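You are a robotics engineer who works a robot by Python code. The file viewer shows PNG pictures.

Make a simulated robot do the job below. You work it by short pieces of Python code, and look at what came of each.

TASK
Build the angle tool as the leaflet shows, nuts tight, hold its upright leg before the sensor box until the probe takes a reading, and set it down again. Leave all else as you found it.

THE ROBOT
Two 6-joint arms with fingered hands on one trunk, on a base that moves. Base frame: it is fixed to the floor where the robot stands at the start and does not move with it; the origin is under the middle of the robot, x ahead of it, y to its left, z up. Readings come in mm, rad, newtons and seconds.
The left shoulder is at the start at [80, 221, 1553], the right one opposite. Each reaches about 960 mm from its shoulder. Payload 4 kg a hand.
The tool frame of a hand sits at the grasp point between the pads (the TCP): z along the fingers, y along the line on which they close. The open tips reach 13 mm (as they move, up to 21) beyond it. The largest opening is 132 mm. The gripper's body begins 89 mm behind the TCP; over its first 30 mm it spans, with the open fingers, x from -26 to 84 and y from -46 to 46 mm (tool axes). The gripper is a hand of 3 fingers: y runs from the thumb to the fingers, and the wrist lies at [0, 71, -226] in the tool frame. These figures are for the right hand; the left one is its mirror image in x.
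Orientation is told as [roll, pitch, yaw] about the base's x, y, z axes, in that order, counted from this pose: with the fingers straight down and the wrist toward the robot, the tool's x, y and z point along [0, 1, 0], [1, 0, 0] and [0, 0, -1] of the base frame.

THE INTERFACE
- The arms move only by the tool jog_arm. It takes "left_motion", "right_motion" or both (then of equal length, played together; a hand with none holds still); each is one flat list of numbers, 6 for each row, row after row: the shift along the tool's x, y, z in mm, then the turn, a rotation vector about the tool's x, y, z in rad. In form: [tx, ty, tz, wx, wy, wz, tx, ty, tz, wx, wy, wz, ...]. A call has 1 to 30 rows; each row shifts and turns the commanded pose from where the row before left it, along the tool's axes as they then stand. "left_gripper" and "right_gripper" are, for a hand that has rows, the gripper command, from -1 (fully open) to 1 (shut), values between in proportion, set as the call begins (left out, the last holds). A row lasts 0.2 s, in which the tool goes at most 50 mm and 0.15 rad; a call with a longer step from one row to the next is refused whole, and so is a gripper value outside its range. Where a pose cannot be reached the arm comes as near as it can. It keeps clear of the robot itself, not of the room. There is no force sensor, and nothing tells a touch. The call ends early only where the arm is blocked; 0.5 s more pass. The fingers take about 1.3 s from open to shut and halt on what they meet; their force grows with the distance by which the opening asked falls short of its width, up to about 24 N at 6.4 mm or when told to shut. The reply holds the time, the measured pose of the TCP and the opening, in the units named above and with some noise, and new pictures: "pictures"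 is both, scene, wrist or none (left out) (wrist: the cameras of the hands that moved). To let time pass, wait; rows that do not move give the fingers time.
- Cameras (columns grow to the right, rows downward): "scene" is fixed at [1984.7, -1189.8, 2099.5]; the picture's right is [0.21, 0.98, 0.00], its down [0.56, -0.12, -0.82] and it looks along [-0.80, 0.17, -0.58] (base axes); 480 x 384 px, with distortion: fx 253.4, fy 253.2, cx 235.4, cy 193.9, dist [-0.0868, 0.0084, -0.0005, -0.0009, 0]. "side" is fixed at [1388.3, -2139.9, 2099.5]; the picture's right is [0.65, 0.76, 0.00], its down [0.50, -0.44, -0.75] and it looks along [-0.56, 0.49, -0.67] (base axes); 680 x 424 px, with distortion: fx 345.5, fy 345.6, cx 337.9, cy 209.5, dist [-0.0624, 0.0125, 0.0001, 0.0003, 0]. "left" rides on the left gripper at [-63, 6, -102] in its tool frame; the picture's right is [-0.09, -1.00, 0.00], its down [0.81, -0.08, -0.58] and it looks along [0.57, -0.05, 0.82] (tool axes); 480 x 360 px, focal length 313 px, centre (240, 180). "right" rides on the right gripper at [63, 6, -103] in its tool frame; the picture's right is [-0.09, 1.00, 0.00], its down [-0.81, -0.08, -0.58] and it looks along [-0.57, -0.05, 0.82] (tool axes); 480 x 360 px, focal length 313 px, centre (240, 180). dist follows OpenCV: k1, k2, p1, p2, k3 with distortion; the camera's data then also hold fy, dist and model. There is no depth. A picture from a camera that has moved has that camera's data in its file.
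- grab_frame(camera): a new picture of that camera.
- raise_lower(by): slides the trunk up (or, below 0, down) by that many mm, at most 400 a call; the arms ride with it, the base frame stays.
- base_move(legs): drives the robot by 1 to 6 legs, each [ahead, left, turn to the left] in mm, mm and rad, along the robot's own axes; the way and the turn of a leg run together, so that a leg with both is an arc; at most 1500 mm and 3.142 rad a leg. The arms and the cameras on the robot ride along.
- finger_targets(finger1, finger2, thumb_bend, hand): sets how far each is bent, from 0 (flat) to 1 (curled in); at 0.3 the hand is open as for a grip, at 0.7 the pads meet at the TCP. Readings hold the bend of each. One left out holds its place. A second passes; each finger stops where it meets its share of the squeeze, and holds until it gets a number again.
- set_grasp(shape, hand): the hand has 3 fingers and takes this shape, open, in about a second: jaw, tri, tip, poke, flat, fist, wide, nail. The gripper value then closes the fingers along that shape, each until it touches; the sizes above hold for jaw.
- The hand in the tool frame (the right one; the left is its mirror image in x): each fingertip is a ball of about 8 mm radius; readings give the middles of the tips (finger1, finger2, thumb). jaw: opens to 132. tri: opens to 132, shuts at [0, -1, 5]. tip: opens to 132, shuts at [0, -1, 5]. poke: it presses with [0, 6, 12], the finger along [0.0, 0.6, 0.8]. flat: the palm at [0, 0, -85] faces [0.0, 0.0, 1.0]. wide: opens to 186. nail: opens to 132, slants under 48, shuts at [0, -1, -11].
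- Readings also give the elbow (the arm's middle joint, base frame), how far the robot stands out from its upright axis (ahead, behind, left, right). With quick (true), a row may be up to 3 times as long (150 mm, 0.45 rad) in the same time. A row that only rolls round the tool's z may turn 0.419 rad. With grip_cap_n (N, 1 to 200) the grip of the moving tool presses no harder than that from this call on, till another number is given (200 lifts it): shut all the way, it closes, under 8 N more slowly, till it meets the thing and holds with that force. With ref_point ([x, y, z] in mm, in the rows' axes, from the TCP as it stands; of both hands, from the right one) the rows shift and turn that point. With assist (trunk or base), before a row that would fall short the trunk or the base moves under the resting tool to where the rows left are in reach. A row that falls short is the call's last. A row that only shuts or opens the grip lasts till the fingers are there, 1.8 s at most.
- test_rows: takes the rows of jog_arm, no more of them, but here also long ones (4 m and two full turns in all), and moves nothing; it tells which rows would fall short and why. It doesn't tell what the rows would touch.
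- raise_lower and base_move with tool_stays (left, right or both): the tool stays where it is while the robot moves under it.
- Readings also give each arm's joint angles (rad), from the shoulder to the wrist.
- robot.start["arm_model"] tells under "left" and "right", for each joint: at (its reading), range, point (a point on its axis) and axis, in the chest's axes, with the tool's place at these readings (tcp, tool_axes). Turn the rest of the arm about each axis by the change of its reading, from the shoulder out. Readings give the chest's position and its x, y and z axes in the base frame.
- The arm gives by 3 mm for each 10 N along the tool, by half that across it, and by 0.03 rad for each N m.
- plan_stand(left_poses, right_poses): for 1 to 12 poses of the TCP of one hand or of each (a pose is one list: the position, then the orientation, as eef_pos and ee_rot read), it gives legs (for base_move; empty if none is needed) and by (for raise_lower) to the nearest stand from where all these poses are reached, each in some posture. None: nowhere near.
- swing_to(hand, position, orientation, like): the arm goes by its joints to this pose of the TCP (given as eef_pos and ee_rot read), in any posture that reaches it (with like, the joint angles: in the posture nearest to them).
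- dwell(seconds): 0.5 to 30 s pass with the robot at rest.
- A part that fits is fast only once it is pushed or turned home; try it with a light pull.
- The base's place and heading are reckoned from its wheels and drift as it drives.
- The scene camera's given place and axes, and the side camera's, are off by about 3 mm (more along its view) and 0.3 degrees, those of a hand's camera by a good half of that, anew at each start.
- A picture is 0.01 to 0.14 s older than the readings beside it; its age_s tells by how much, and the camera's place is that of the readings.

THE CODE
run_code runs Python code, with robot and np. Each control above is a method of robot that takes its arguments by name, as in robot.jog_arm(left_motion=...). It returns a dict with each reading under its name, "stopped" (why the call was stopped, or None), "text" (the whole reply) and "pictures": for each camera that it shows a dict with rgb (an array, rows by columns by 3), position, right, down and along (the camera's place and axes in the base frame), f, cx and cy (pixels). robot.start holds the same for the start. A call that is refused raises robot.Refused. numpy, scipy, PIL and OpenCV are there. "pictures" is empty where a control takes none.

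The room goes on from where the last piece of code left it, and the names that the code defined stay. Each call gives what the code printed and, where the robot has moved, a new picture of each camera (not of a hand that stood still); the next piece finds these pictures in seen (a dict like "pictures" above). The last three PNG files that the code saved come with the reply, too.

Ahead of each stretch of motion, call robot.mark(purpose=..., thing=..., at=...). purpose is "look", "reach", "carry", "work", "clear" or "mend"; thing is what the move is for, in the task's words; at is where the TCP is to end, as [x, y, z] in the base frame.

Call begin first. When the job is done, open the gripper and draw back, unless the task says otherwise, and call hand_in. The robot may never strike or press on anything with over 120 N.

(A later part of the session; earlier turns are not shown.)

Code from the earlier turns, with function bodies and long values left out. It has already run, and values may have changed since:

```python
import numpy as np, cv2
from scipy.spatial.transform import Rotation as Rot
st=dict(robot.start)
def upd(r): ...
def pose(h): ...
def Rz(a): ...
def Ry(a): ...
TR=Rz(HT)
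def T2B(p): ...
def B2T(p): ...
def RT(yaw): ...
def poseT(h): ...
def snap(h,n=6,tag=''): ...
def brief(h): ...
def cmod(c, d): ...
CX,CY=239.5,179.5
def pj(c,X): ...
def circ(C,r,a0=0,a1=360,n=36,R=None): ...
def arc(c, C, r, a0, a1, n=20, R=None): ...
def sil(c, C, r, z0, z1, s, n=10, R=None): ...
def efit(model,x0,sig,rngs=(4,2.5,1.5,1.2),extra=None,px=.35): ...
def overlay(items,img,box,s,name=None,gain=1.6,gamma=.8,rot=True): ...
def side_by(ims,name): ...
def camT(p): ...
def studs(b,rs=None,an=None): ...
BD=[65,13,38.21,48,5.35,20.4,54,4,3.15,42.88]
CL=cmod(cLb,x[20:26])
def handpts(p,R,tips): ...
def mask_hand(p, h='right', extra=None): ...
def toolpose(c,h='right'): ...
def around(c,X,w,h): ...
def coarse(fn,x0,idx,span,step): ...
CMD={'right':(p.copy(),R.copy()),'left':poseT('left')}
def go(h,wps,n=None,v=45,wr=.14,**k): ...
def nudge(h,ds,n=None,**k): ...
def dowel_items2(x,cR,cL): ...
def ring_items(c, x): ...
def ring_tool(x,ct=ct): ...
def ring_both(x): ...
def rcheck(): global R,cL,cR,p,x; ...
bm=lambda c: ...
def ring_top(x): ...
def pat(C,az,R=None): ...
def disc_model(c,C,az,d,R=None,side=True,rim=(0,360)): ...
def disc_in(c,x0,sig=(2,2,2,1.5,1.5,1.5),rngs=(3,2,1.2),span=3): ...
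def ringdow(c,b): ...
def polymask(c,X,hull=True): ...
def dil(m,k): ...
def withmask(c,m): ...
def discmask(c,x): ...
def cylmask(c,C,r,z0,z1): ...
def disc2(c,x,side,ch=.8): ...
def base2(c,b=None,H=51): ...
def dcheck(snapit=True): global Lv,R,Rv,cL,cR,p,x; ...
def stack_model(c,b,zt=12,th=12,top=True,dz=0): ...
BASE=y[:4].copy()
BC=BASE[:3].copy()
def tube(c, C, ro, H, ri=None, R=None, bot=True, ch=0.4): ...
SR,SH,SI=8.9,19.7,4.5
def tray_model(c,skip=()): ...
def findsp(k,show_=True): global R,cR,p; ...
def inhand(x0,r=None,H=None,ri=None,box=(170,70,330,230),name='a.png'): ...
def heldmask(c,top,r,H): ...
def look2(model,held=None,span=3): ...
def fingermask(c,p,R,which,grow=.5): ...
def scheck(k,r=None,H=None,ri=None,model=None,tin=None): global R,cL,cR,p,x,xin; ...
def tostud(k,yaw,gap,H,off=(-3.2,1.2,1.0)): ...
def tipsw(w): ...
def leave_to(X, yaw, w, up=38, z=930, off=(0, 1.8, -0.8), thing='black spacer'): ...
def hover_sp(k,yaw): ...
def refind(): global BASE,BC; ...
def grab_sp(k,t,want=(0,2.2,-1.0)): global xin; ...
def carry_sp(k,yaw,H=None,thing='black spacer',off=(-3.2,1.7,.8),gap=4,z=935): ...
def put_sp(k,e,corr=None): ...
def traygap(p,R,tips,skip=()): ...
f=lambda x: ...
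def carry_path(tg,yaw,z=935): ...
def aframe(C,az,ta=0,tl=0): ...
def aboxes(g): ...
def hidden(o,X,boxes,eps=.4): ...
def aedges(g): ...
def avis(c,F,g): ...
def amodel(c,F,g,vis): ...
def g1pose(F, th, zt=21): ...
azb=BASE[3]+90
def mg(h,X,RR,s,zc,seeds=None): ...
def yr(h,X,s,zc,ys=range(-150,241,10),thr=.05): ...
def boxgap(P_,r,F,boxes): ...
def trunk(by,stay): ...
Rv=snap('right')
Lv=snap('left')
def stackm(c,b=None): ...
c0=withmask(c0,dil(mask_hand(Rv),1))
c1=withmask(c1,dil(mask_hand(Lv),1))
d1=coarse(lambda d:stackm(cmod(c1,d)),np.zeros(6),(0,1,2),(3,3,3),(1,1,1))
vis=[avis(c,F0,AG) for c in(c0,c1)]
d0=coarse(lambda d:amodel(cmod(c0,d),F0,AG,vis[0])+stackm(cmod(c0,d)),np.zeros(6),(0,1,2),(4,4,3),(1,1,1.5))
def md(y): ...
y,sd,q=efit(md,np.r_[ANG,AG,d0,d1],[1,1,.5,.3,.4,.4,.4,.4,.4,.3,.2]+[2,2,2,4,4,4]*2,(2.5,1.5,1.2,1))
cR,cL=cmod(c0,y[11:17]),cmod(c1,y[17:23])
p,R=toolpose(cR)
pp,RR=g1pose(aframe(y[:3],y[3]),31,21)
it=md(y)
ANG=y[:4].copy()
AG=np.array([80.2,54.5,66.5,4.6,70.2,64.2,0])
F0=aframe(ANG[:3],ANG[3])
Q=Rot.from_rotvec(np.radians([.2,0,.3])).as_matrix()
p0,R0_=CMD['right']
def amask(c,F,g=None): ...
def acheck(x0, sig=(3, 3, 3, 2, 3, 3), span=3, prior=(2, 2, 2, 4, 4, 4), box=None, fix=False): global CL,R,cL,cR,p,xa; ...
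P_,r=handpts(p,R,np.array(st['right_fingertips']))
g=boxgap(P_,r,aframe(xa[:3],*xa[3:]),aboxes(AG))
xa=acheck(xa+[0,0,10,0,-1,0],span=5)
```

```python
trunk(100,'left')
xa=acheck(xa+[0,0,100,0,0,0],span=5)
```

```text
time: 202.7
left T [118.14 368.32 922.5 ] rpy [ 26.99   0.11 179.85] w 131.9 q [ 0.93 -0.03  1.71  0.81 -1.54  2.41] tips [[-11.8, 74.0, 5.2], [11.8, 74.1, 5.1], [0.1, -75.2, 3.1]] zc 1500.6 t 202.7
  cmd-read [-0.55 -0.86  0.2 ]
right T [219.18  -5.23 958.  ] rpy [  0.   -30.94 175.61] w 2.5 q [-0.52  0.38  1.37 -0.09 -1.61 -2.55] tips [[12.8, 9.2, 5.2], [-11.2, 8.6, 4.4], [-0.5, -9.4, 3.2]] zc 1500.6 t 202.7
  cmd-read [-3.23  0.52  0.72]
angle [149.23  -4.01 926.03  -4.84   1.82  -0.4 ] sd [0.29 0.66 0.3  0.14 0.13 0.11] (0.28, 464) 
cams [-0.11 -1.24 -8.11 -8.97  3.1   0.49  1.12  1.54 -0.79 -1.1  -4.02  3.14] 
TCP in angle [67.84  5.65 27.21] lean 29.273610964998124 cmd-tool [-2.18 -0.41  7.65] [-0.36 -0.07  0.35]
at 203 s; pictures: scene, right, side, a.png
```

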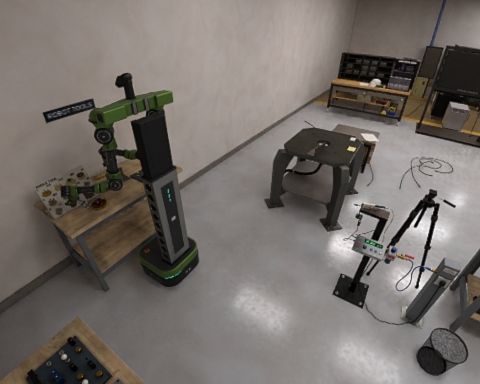

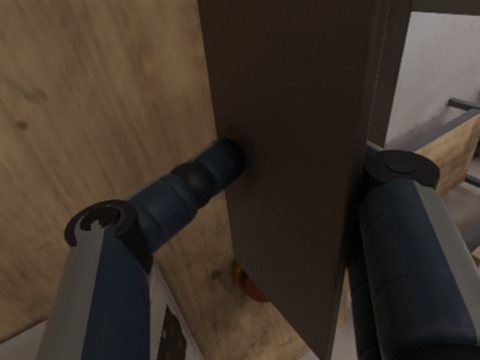

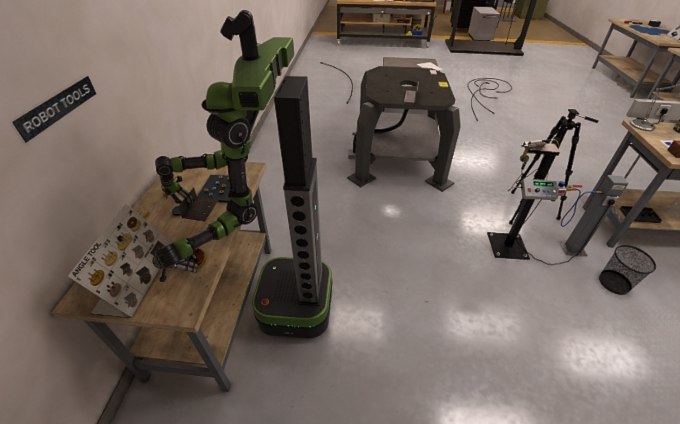

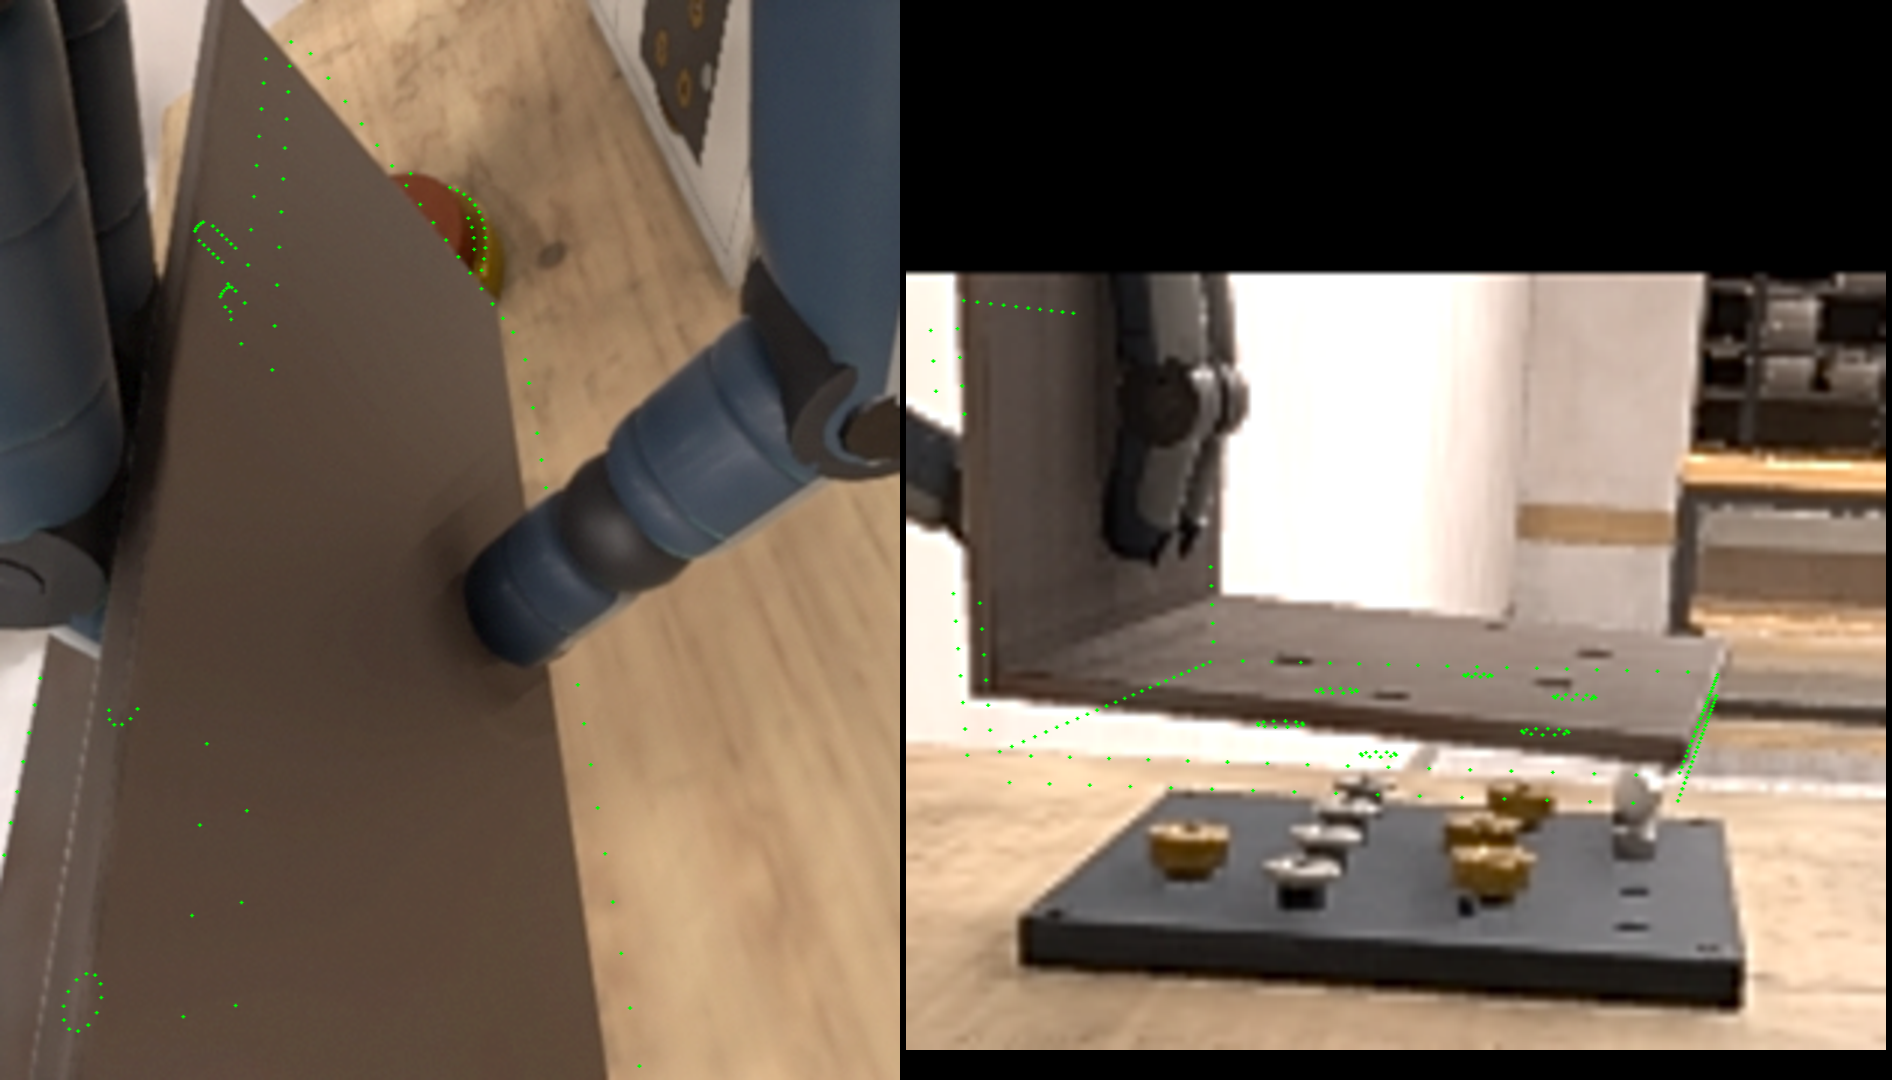

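```python
XIN=np.array([71.6,-1.0,22.0]);LEAN=32.0
pre=dict(L=poseT('left'),cL=cL,odo=list(st['robot x, y, heading']),R=poseT('right'))
r=upd(robot.base_move(legs=[[-8,220,0]],tool_stays='left'));print(r['text'][:600])
brief('left');brief('right');print(st['robot x, y, heading'],B2T(st['robot x, y, heading'][:2]+[0]))
Rv=snap('right');Lv=snap('left')
side_by([overlay([],Rv,(0,0,480,360),2,gain=1.5),overlay([],Lv,(100,0,420,360),3,gain=1.2)],'a.png')
```

```text
time: 207.8
left_eef_pos: [200.9, -2019.6, 923.4]
left_ee_rot: [0.47, 0.002, 0.77]
left_grip_width: 131.9
left_shape: jaw
left_bend: [0.3, 0.3, 0.3]
left_fingertips: [[-11.8, 74.0, 5.2], [11.8, 74.1, 5.1], [0.1, -75.2, 3.1]]
left_joint angles: [0.323, -0.375, 0.0, 2.018, 0.641, -1.103, 2.854]
left_elbow: [481.7, -1736.4, 1135.5]
right_eef_pos: [28.2, -1976.3, 959.5]
right_ee_rot: [-0.002, -0.54, 0.694]
right_grip_width: 2.4
right_shape: jaw
right_bend: [0.7, 0.7, 0.69]
right_fingertips: [[12.8, 9.2, 5.2], [-11.2, 8.6, 4.4], [-0.5, -9.4, 3.2]]
right_joint angles: [-0.522, 0.377, 0.0, 1.374, -0.
left T [116.09 363.76 923.4 ] rpy [  26.93    0.11 -179.92] w 131.9 q [ 0.32 -0.38  2.02  0.64 -1.1   2.85] tips [[-11.8, 74.0, 5.2], [11.8, 74.1, 5.1], [0.1, -75.2, 3.1]] zc 1500.2 t 207.8
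right T [210.14 212.58 959.5 ] rpy [ -0.11 -30.94 175.73] w 2.4 q [-0.52  0.38  1.37 -0.09 -1.62 -2.55] tips [[12.8, 9.2, 5.2], [-11.2, 8.6, 4.4], [-0.5, -9.4, 3.2]] zc 1500.2 t 207.8
[336.9, -1613.6, -2.372] [-263.9   166.43    0.  ]
at 208 s; pictures: scene, right, left, side, a.png
```

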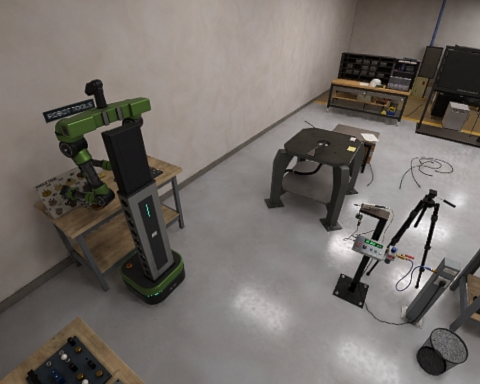

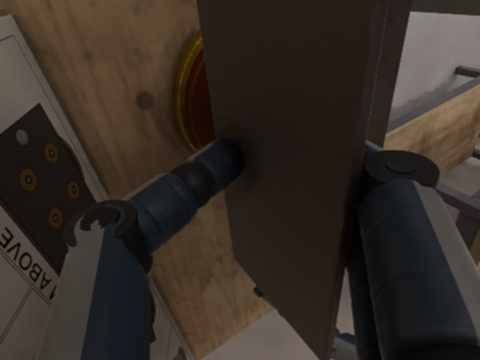

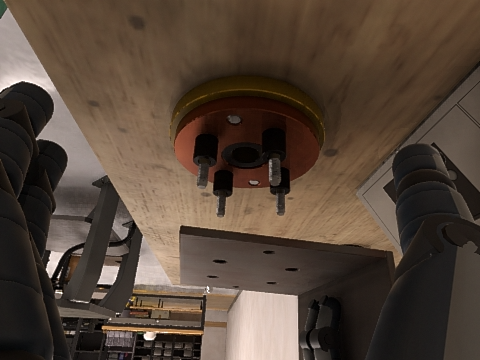

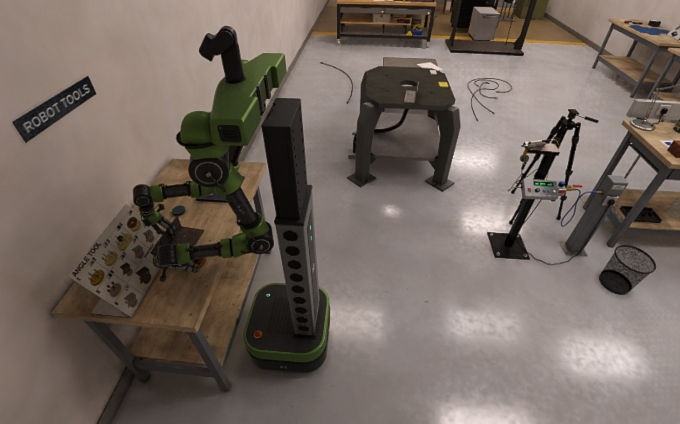

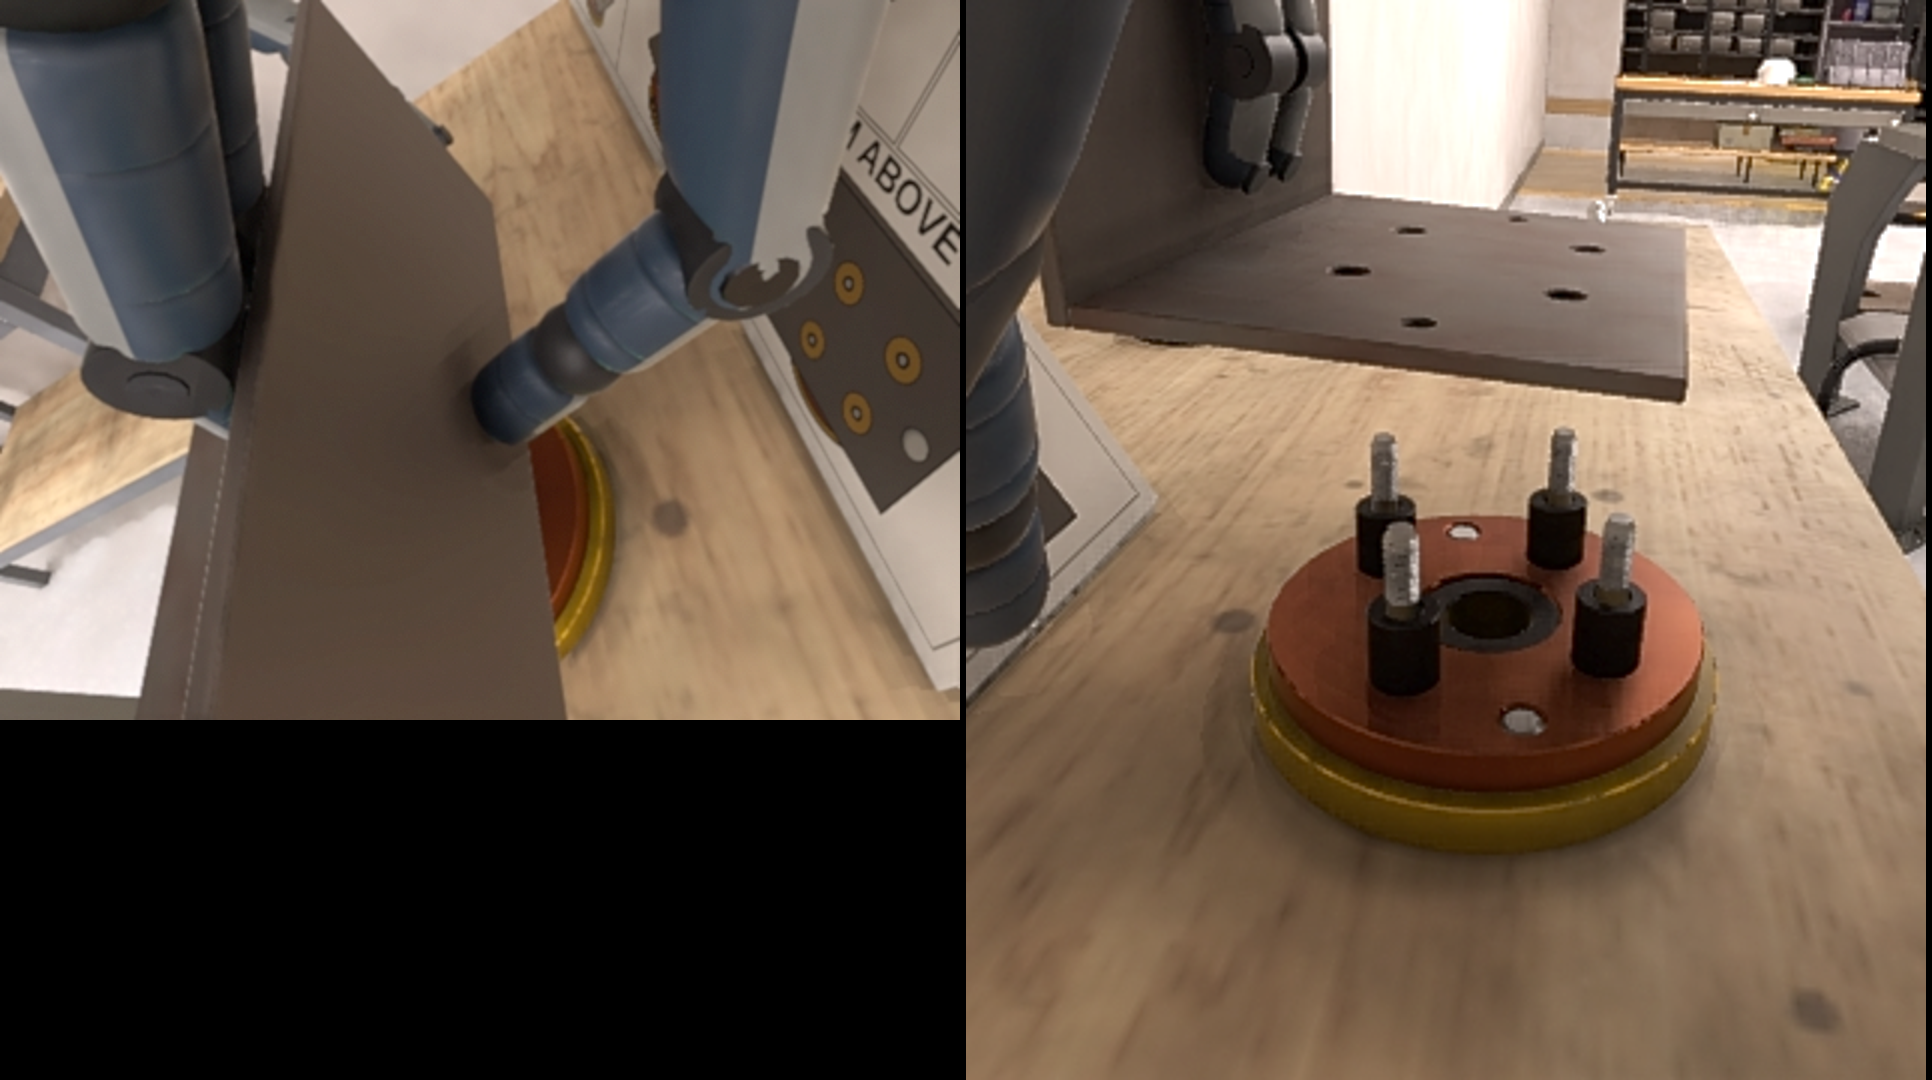

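```python
c1=withmask(dict(pre['cL'],img=Lv),None);d=coarse(lambda d:stackm(cmod(c1,d)),np.zeros(6),(0,1,2),(3,3,3),(1,1,1))
d,sd,q=efit(lambda d:stackm(cmod(c1,d)),d,[2,2,2,4,4,4],(2.5,1.5,1));print('left cam moved',d,q);cLn=cmod(c1,d)
pL0,RL0=toolpose(pre['cL'],'left');pL1,RL1=toolpose(cLn,'left')
ptrue=pre['L'][0]+(pL1-pL0);pr,Rr=poseT('left');dyaw=Rot.from_matrix((RL1@RL0.T@pre['L'][1])@Rr.T).as_rotvec()[2];print('true',ptrue,'read',pr,np.degrees(dyaw))
# new T frame: reading of the left hand maps onto its true place
pB=pose('left')[0];HT_=np.arctan2(TR[1,0],TR[0,0])-dyaw*.7;TR=Rz(HT_);HT=HT_;TO=np.r_[(pB-TR@ptrue)[:2],0]
CMD['left']=(CMD['left'][0]+(pL1-pL0)*[1,1,0],CMD['left'][1])
pn,Rn=poseT('right');CMD['right']=(CMD['right'][0]+(pn-pre['R'][0])*[1,1,0],CMD['right'][1]);brief('left');brief('right');print(CMD['right'][0],TO,HT)
CL=dict(cLn);CL['img']=Lv
def apred():
    p,R=poseT('right');Ra=R@(Ry(np.radians(LEAN))@RT(180)).T;n=Ra[:,2]
    return np.r_[p-Ra@XIN,np.degrees(np.arctan2(Ra[1,0],Ra[0,0])),np.degrees(n[0]),np.degrees(n[1])]
x0=apred();print(x0)
c=withmask(CL,dil(mask_hand(dict(Lv,cam=CL)),1));vis=avis(c,aframe(x0[:3],*x0[3:]),AG);f=lambda x:amodel(c,aframe(x[:3],*x[3:6]),AG,vis)
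x1=coarse(f,x0,(0,1,2,4),(4,6,4,1.5),(1,1.5,1,.75));x1,sd,q=efit(f,x1,[3,3,3,1,2,1],(3,2,1.2,1));print(x1,sd,q)
overlay(f(x1),c['img'],(160,210,410,360),7,'a.png',gain=1.6)
```

```text
left cam moved [-0.11 -1.09  0.7   1.07 -0.21 -1.21] (0.22, 262)
true [117.98 367.3  923.1 ] read [116.09 363.76 923.4 ] -0.20986469581503328
left T [117.98 367.3  923.4 ] rpy [ 26.93   0.11 179.93] w 131.9 q [ 0.32 -0.38  2.02  0.64 -1.1   2.85] tips [[-11.8, 74.0, 5.2], [11.8, 74.1, 5.1], [0.1, -75.2, 3.1]] zc 1500.2 t 207.8
right T [211.65 215.88 959.5 ] rpy [ -0.11 -30.94 175.58] w 2.4 q [-0.52  0.38  1.37 -0.09 -1.62 -2.55] tips [[12.8, 9.2, 5.2], [-11.2, 8.6, 4.4], [-0.5, -9.4, 3.2]] zc 1500.2 t 207.8
[208.42 216.4  958.72] [   29.52 -1673.98     0.  ] -2.370436019052032
[140.77 222.48 936.18  -4.48  -1.06  -0.02]
[140.97 217.3  936.8   -5.06  -1.62   0.44] [0.05 0.24 0.06 0.05 0.06 0.04] (0.21, 172)
at 208 s; pictures: a.png
```

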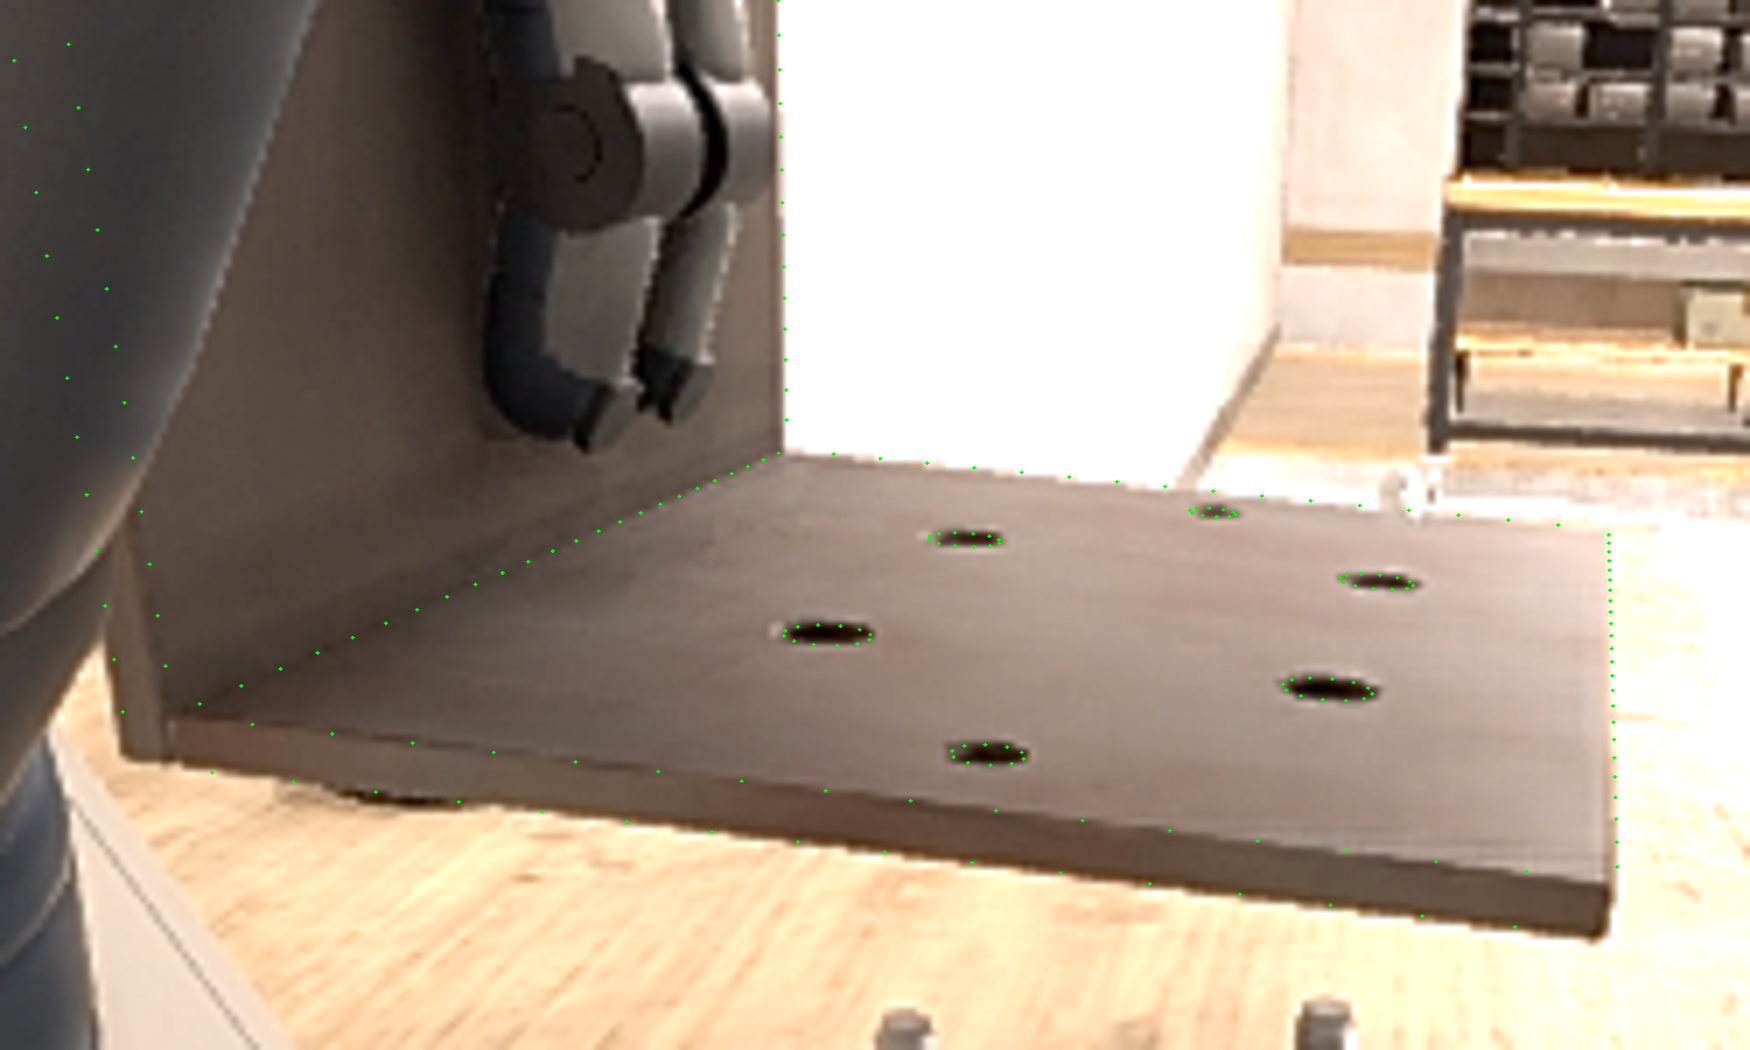

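```python
def amove(xfrom,xto,n=None,via=None):
    Fa,Fb=aframe(xfrom[:3],*xfrom[3:]),aframe(xto[:3],*xto[3:]);Q=Fb[1]@Fa[1].T;p0,R0_=CMD['right']
    return (Fb[0]+Q@(p0-Fa[0]),Q@R0_)
xf=x1.copy();xf[1]=219.5;azb=BASE[3]+90
xt=np.r_[BC+[0,0,54+7+4.6],azb,0,0]
w1=amove(xf,xt+[1,-4,14,-2,0,0]);w2=amove(xf,xt)
go('right',[w1,w2],n=[4,2])
def mask_left(c):
    pl,Rl=toolpose(c,'left');P_,r=handpts(pl,Rl,np.array(st['left_fingertips']));m=np.zeros((360,480),np.uint8);Y=(P_-c['o'])@c['M']
    for (u,v),z,rr in zip(pj(c,P_),Y[:,2],r):
        if z>15: cv2.circle(m,(int(u),int(v)),int(c['f']*(rr+2)/z*np.linalg.norm([1,(u-CX)/c['f'],(v-CY)/c['f']])+2),1,-1)
    return m>0
Rv=snap('right',8);Lv=snap('left',8);print(apred())
side_by([overlay([],Rv,(100,0,420,360),3,gain=1.9),overlay([],Lv,(140,60,400,330),4,gain=1.4,gamma=.7)],'a.png')
```

```text
right T [200.69 265.3  920.2 ] rpy [  -0.69  -32.54 -164.02] w 2.3 q [-0.64  0.48  1.09 -0.04 -1.45 -2.77] tips [[12.8, 9.2, 5.2], [-12.2, 8.9, 4.6], [-0.5, -9.4, 3.2]] zc 1500.2 t 209.5
[131.21 247.15 898.89  15.61   0.68  -0.41]
at 210 s; pictures: scene, right, side
```

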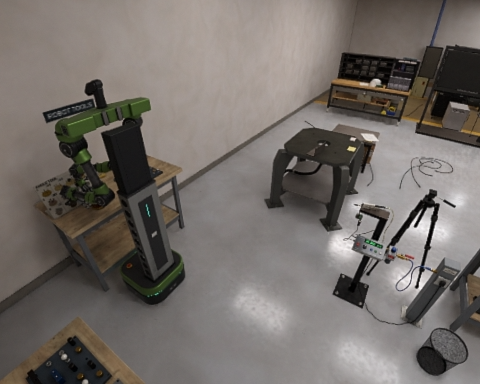

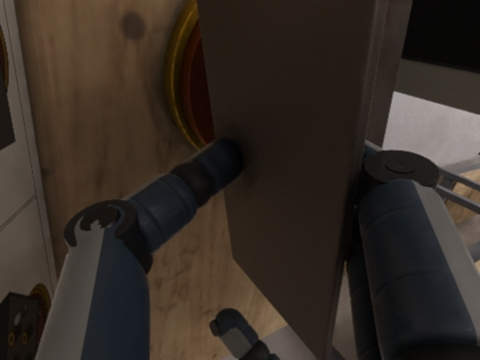

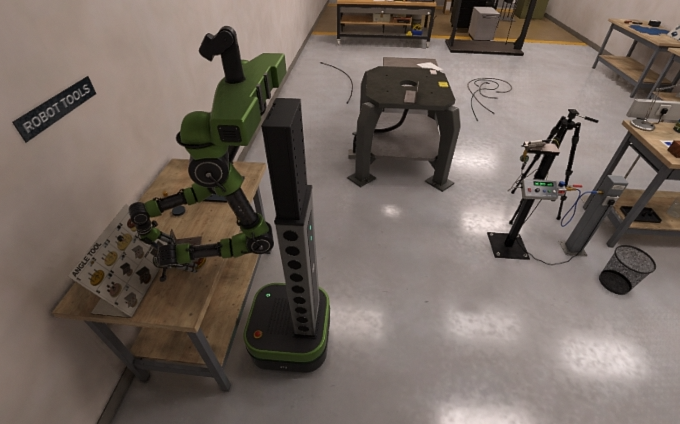

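```python
def lowm(c):   # what shows of the stack under the angle
    C=BC;o=[]
    if c['h']=='left':
        o+=[arc(c,C,65,-110,110,44),arc(c,C+[0,0,.2],60,-80,80,24),arc(c,C+[0,0,11.8],59.9,-110,110,30)]
        for s_ in studs(BASE): o+=[sil(c,s_,SR,14,30,1,8),sil(c,s_,SR,14,30,-1,8),arc(c,s_+[0,0,12.6],SR,-70,70,10)]
    else: o+=[arc(c,C-[0,0,.4],65,-100,100,60),arc(c,C+[0,0,11.8],59.9,-100,100,60)]
    return [(c,X) for X in o]
def acheck2(x0,Rv,Lv,span=(3,4,3),use=(1,1)):
    global cR,cL,p,R,xa
    c0=camT(Rv);Rv['cam']=c0;c1=dict(CL,img=Lv);Lv['cam']=c1
    mR,mL=dil(mask_hand(Rv),1),dil(mask_hand(Lv),1)|mask_left(c1);y=np.r_[x0,np.zeros(12)]
    for it_ in range(2):
        F=aframe(y[:3],*y[3:6]);a,b=cmod(c0,y[6:12]),cmod(c1,y[12:18]);vis=[avis(a,F,AG),avis(b,F,AG)]
        vis[0]={k:v for k,v in vis[0].items() if k in('L2','L4','P2+1','L0')};vis[1]={k:v for k,v in vis[1].items() if k not in('L1',)}
        cs_=[withmask(c0,mR),withmask(c1,mL),withmask(c0,mR|dil(amask(a,F),4)),withmask(c1,mL|dil(amask(b,F),3))]
        def md(y):
            F=aframe(y[:3],*y[3:6]);o=amodel(cmod(cs_[1],y[12:18]),F,AG,vis[1])+lowm(cmod(cs_[3],y[12:18]))
            if use[0]:o+=amodel(cmod(cs_[0],y[6:12]),F,AG,vis[0])+lowm(cmod(cs_[2],y[6:12]))
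            return o
        if it_==0:
            y[12:18]=coarse(lambda d:lowm(cmod(cs_[3],d)),np.zeros(6),(0,1,2),(2,2,1),(1,1,1))
            f1=lambda x:amodel(cmod(cs_[1],y[12:18]),aframe(x[:3],*x[3:6]),AG,vis[1]);y[:6]=coarse(f1,y[:6],(0,1,2,4),span+(1,),(1,2,1,1))
            y[6:9]=y[:3]-x0[:3]
        y,sd,q=efit(md,y,[3,3,3,1,2,1]+[3,3,3,8,8,8]+[1.5,1.5,1,2,2,2],(4,3,2) if it_==0 else (1.5,1))
    cR,cL=cmod(c0,y[6:12]),cmod(c1,y[12:18]);Rv['cam']=cR;Lv['cam']=cL;xa=y[:6];p,R=toolpose(cR);F=aframe(xa[:3],*xa[3:6])
    Rl=F[1].T@R;print('underside - base top',xa[:3]-BC-[0,0,AG[3]],'daz',xa[3]-BASE[3]-90,'tilt',xa[4:],'sd',sd[:6],q,'\ncams',y[6:],'\nTCP in angle',F[1].T@(p-F[0]),'lean',np.degrees(np.arctan2(-Rl[0,2],-Rl[2,2])),'cmd-tool',CMD['right'][0]-p)
    it=[(dict(c,img=Rv if c['h']=='right' else Lv),X[~c['img']['mask'][tuple(np.clip(pj(c,X).round().astype(int),0,[479,359]).T[::-1])]]) for c,X in md(y)];it=[i for i in it if len(i[1])]
    side_by([overlay(it,Rv,(140,0,420,360),3,gain=1.9),overlay(it,Lv,(130,60,400,330),4,gain=1.4,gamma=.7)],'d.png')
    return xa
x0=apred();acheck2(x0,Rv,Lv,use=(0,1));acheck2(x0,Rv,Lv)
```

```text
underside - base top [-0.95 -1.05 60.46] daz -0.5538392482893357 tilt [-0.2 -0.2] sd [0.11 0.26 0.22 0.11 0.1  0.1 ] (0.24, 296) 
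cams [ 1.    2.    3.    0.    0.    0.    0.13  0.31 -0.78 -2.04 -0.04  0.36] 
TCP in angle [72.63  5.1  23.44] lean 32.76738846998292 cmd-tool [-2.99 -1.64 -3.24]
underside - base top [-0.8  -0.78 60.6 ] daz -0.2870728909850584 tilt [-0.38 -0.27] sd [0.09 0.19 0.17 0.11 0.09 0.1 ] (0.23, 389) 
cams [ 0.35 -5.16  0.29 -6.36 -2.43  7.55 -0.46  0.23 -0.52 -1.1   2.63  0.87] 
TCP in angle [70.55 -1.54 20.58] lean 33.06545469137292 cmd-tool [-2.65  4.73 -0.73]
at 210 s; pictures: d.png
```

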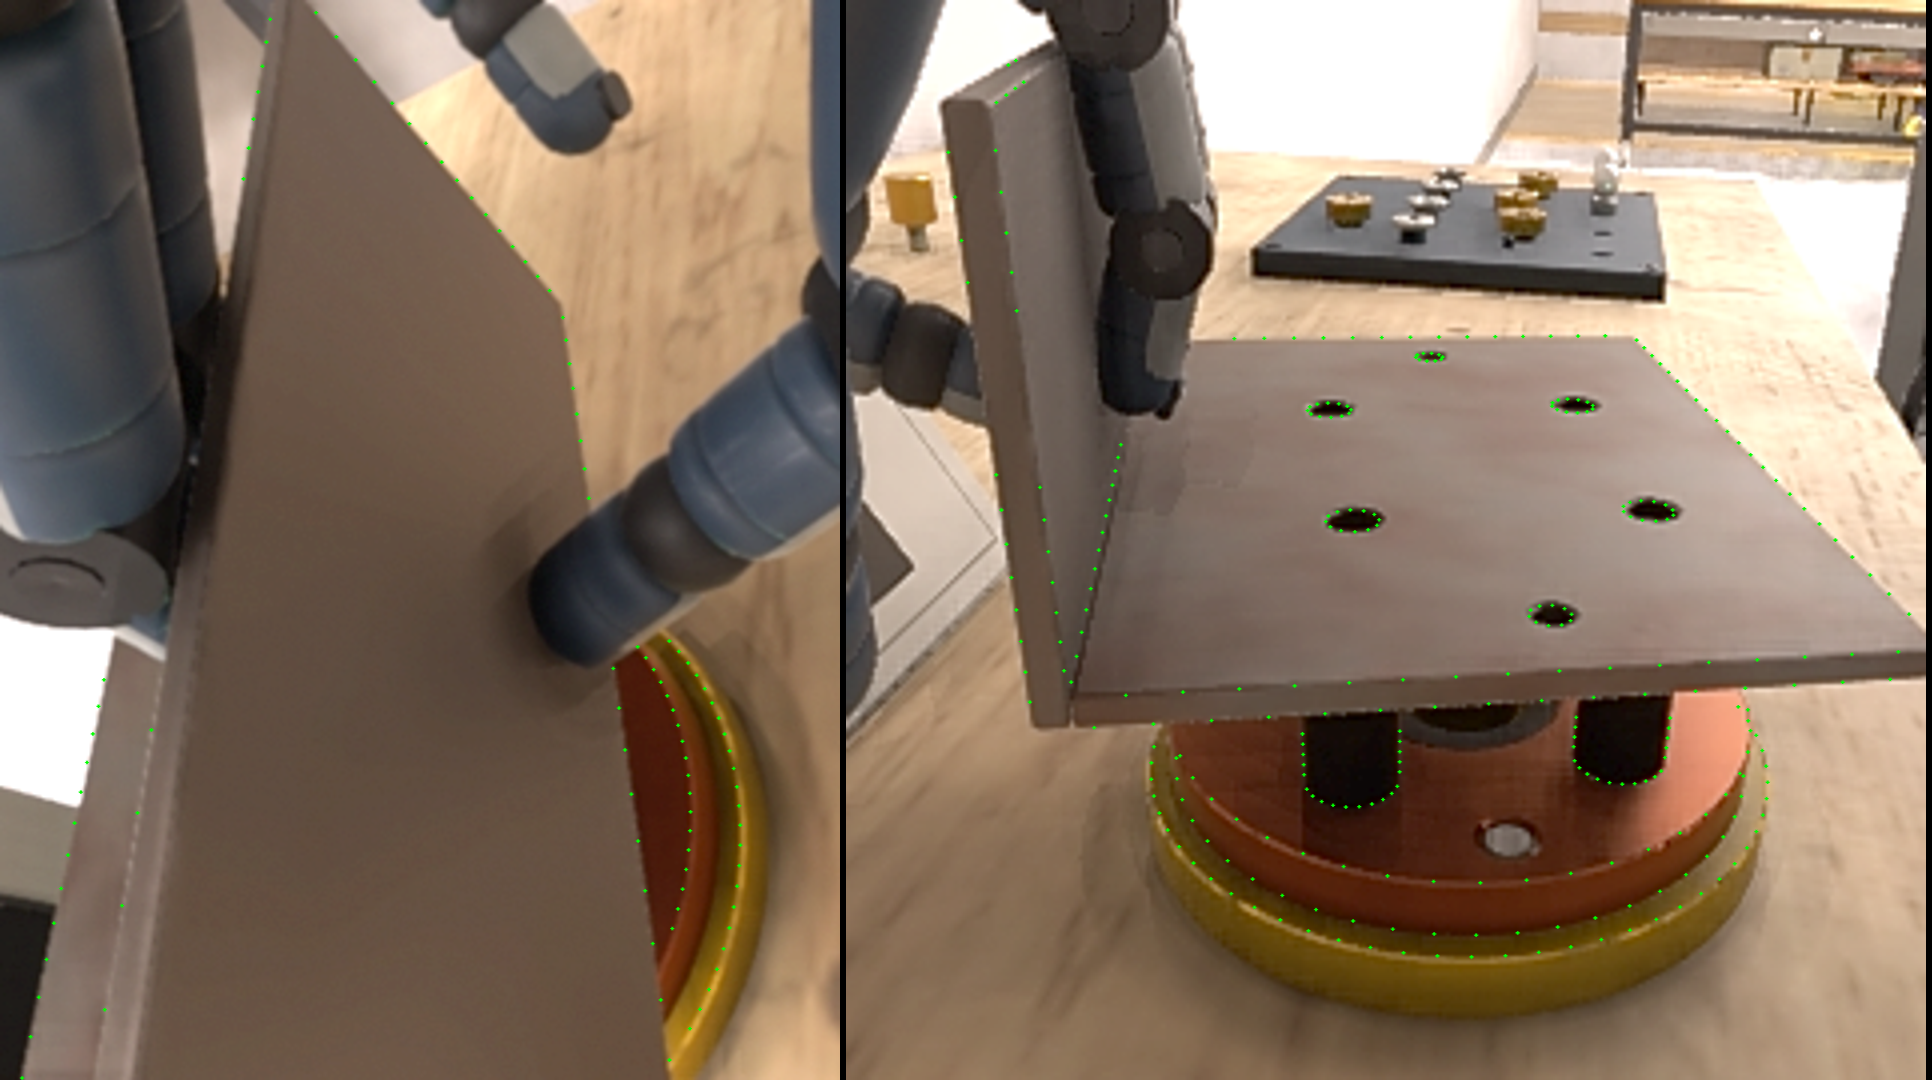

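```python
c=withmask(cL,None);vis={k:np.arange(12 if k[0]=='S' else 10) for k in('S0','S1','S2','S3','B+1','B-1')}
xh,sd,q=efit(lambda x:amodel(c,aframe(x[:3],*x[3:6]),AG,vis),xa,[2,2,2,1,.3,.3],(1.5,1));print('holes only',xh[:3]-BC-[0,0,AG[3]],xh[3]-BASE[3]-90,xh[4:],sd)
xf=xa.copy();xf[3]-=.1;xt=np.r_[BC+[0,0,54+1.5+AG[3]],azb,0,0]
go('right',[amove(xf,xt)],n=[2])
Rv=snap('right',8);Lv=snap('left',8);x0=apred();acheck2(x0,Rv,Lv)
c=withmask(cL,None);xh,sd,q=efit(lambda x:amodel(c,aframe(x[:3],*x[3:6]),AG,vis),xa,[2,2,2,1,.3,.3],(1.5,1));print('holes only',xh[:3]-BC-[0,0,AG[3]],xh[3]-BASE[3]-90,xh[4:],sd)
```

```text
holes only [-1.75  1.46 61.71] -0.35248321211088296 [-0.32 -0.34] [0.1  0.75 0.31 0.13 0.13 0.1 ]
right T [202.1  265.74 913.8 ] rpy [  -0.23  -33.   -163.85] w 2.1 q [-0.64  0.5   1.05 -0.04 -1.43 -2.78] tips [[12.8, 9.2, 5.2], [-12.2, 8.9, 4.6], [-0.2, -10.3, 4.4]] zc 1500.2 t 210.5
underside - base top [ 0.17 -0.78 54.84] daz 0.3741388724044441 tilt [-0.17  0.04] sd [0.09 0.21 0.19 0.11 0.09 0.1 ] (0.2, 364) 
cams [ 0.3  -5.15  0.87 -7.01 -3.49  6.47 -0.43  0.22 -0.45 -0.97  2.59  1.69] 
TCP in angle [70.43 -1.58 20.88] lean 33.21763110091836 cmd-tool [-2.6   5.22 -0.57]
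holes only [-0.7   0.22 55.5 ] 0.4648095370166061 [-0.09  0.04] [0.1  0.74 0.32 0.12 0.13 0.11]
at 211 s; pictures: scene, right, side, d.png
```

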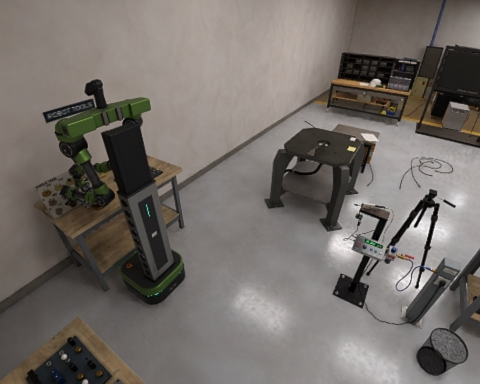

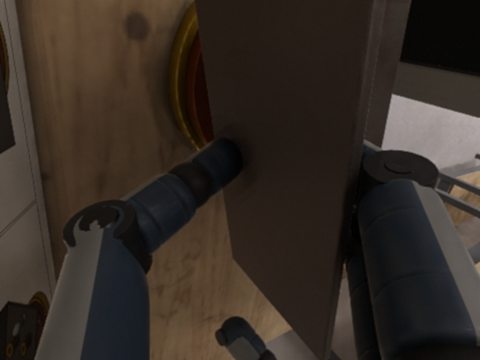

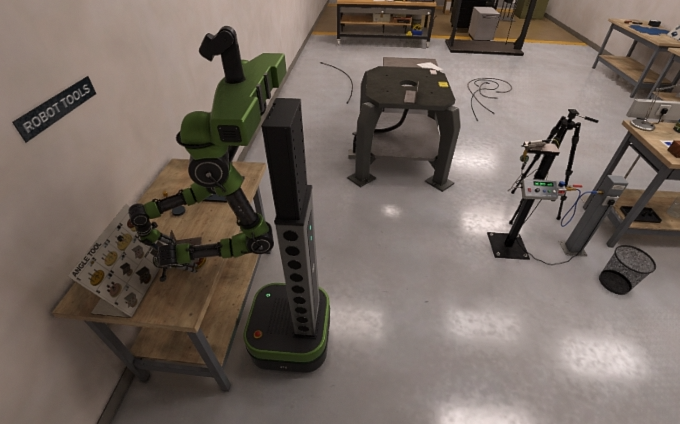

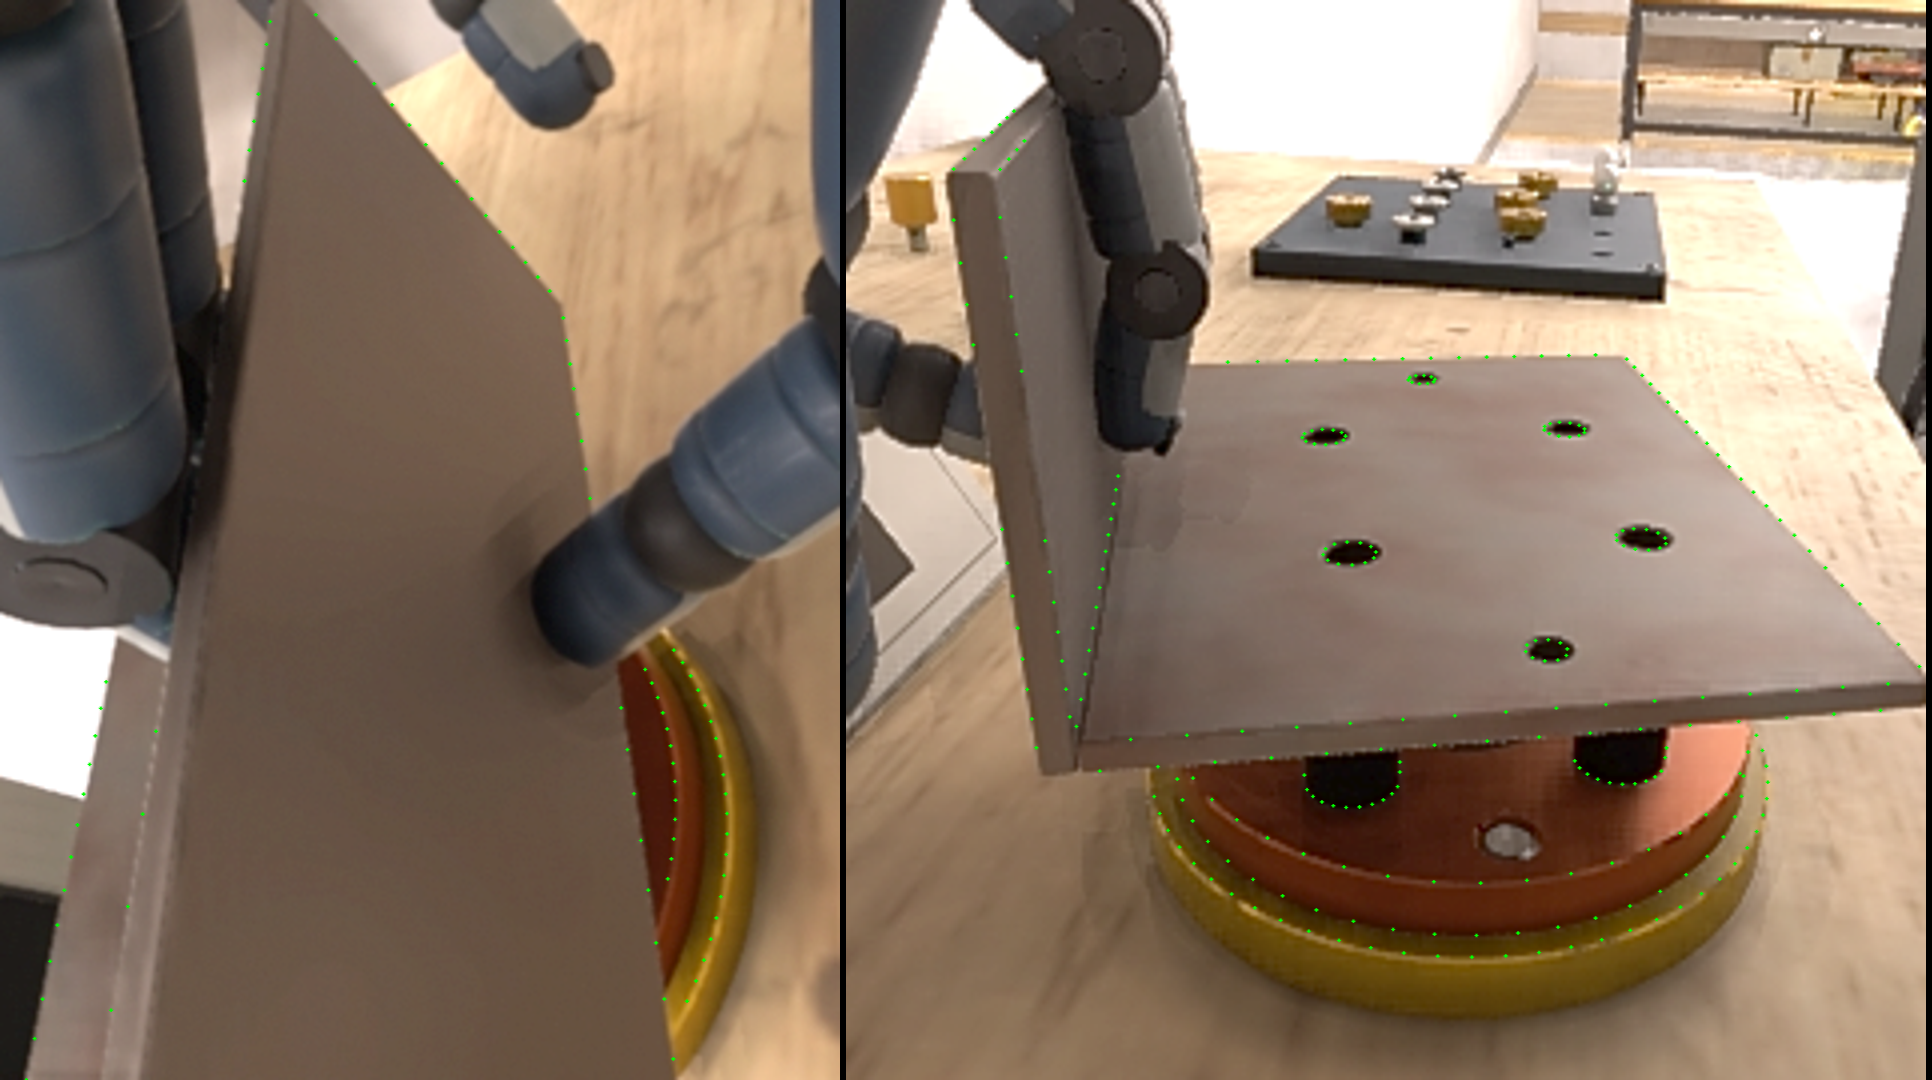

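```python
xf=np.r_[BC+[-.2,-.25,60],azb+.3,0,0];xt=np.r_[BC+[0,0,53],azb,0,0]
go('right',[amove(xf,xt)],n=[4])
Rv=snap('right',8);Lv=snap('left',8);x0=apred();acheck2(x0,Rv,Lv)
```

```text
right T [201.96 265.74 907.1 ] rpy [  -0.11  -33.   -163.97] w 2.1 q [-0.64  0.5   1.02 -0.04 -1.4  -2.78] tips [[12.8, 9.2, 5.2], [-12.2, 8.9, 4.6], [-0.2, -10.3, 4.4]] zc 1501.1 t 211.8
underside - base top [ 1.05 -0.06 47.32] daz -0.4007436764921124 tilt [-0.1   0.02] sd [0.09 0.24 0.24 0.12 0.11 0.1 ] (0.22, 320) 
cams [  0.76  -5.67   0.05 -10.05  -1.86   7.66  -0.18   0.29  -0.44  -0.75   1.8    1.18] 
TCP in angle [70.16 -1.59 20.83] lean 33.280957934933035 cmd-tool [-3.16  5.42  0.08]
at 212 s; pictures: scene, right, side, d.png
```

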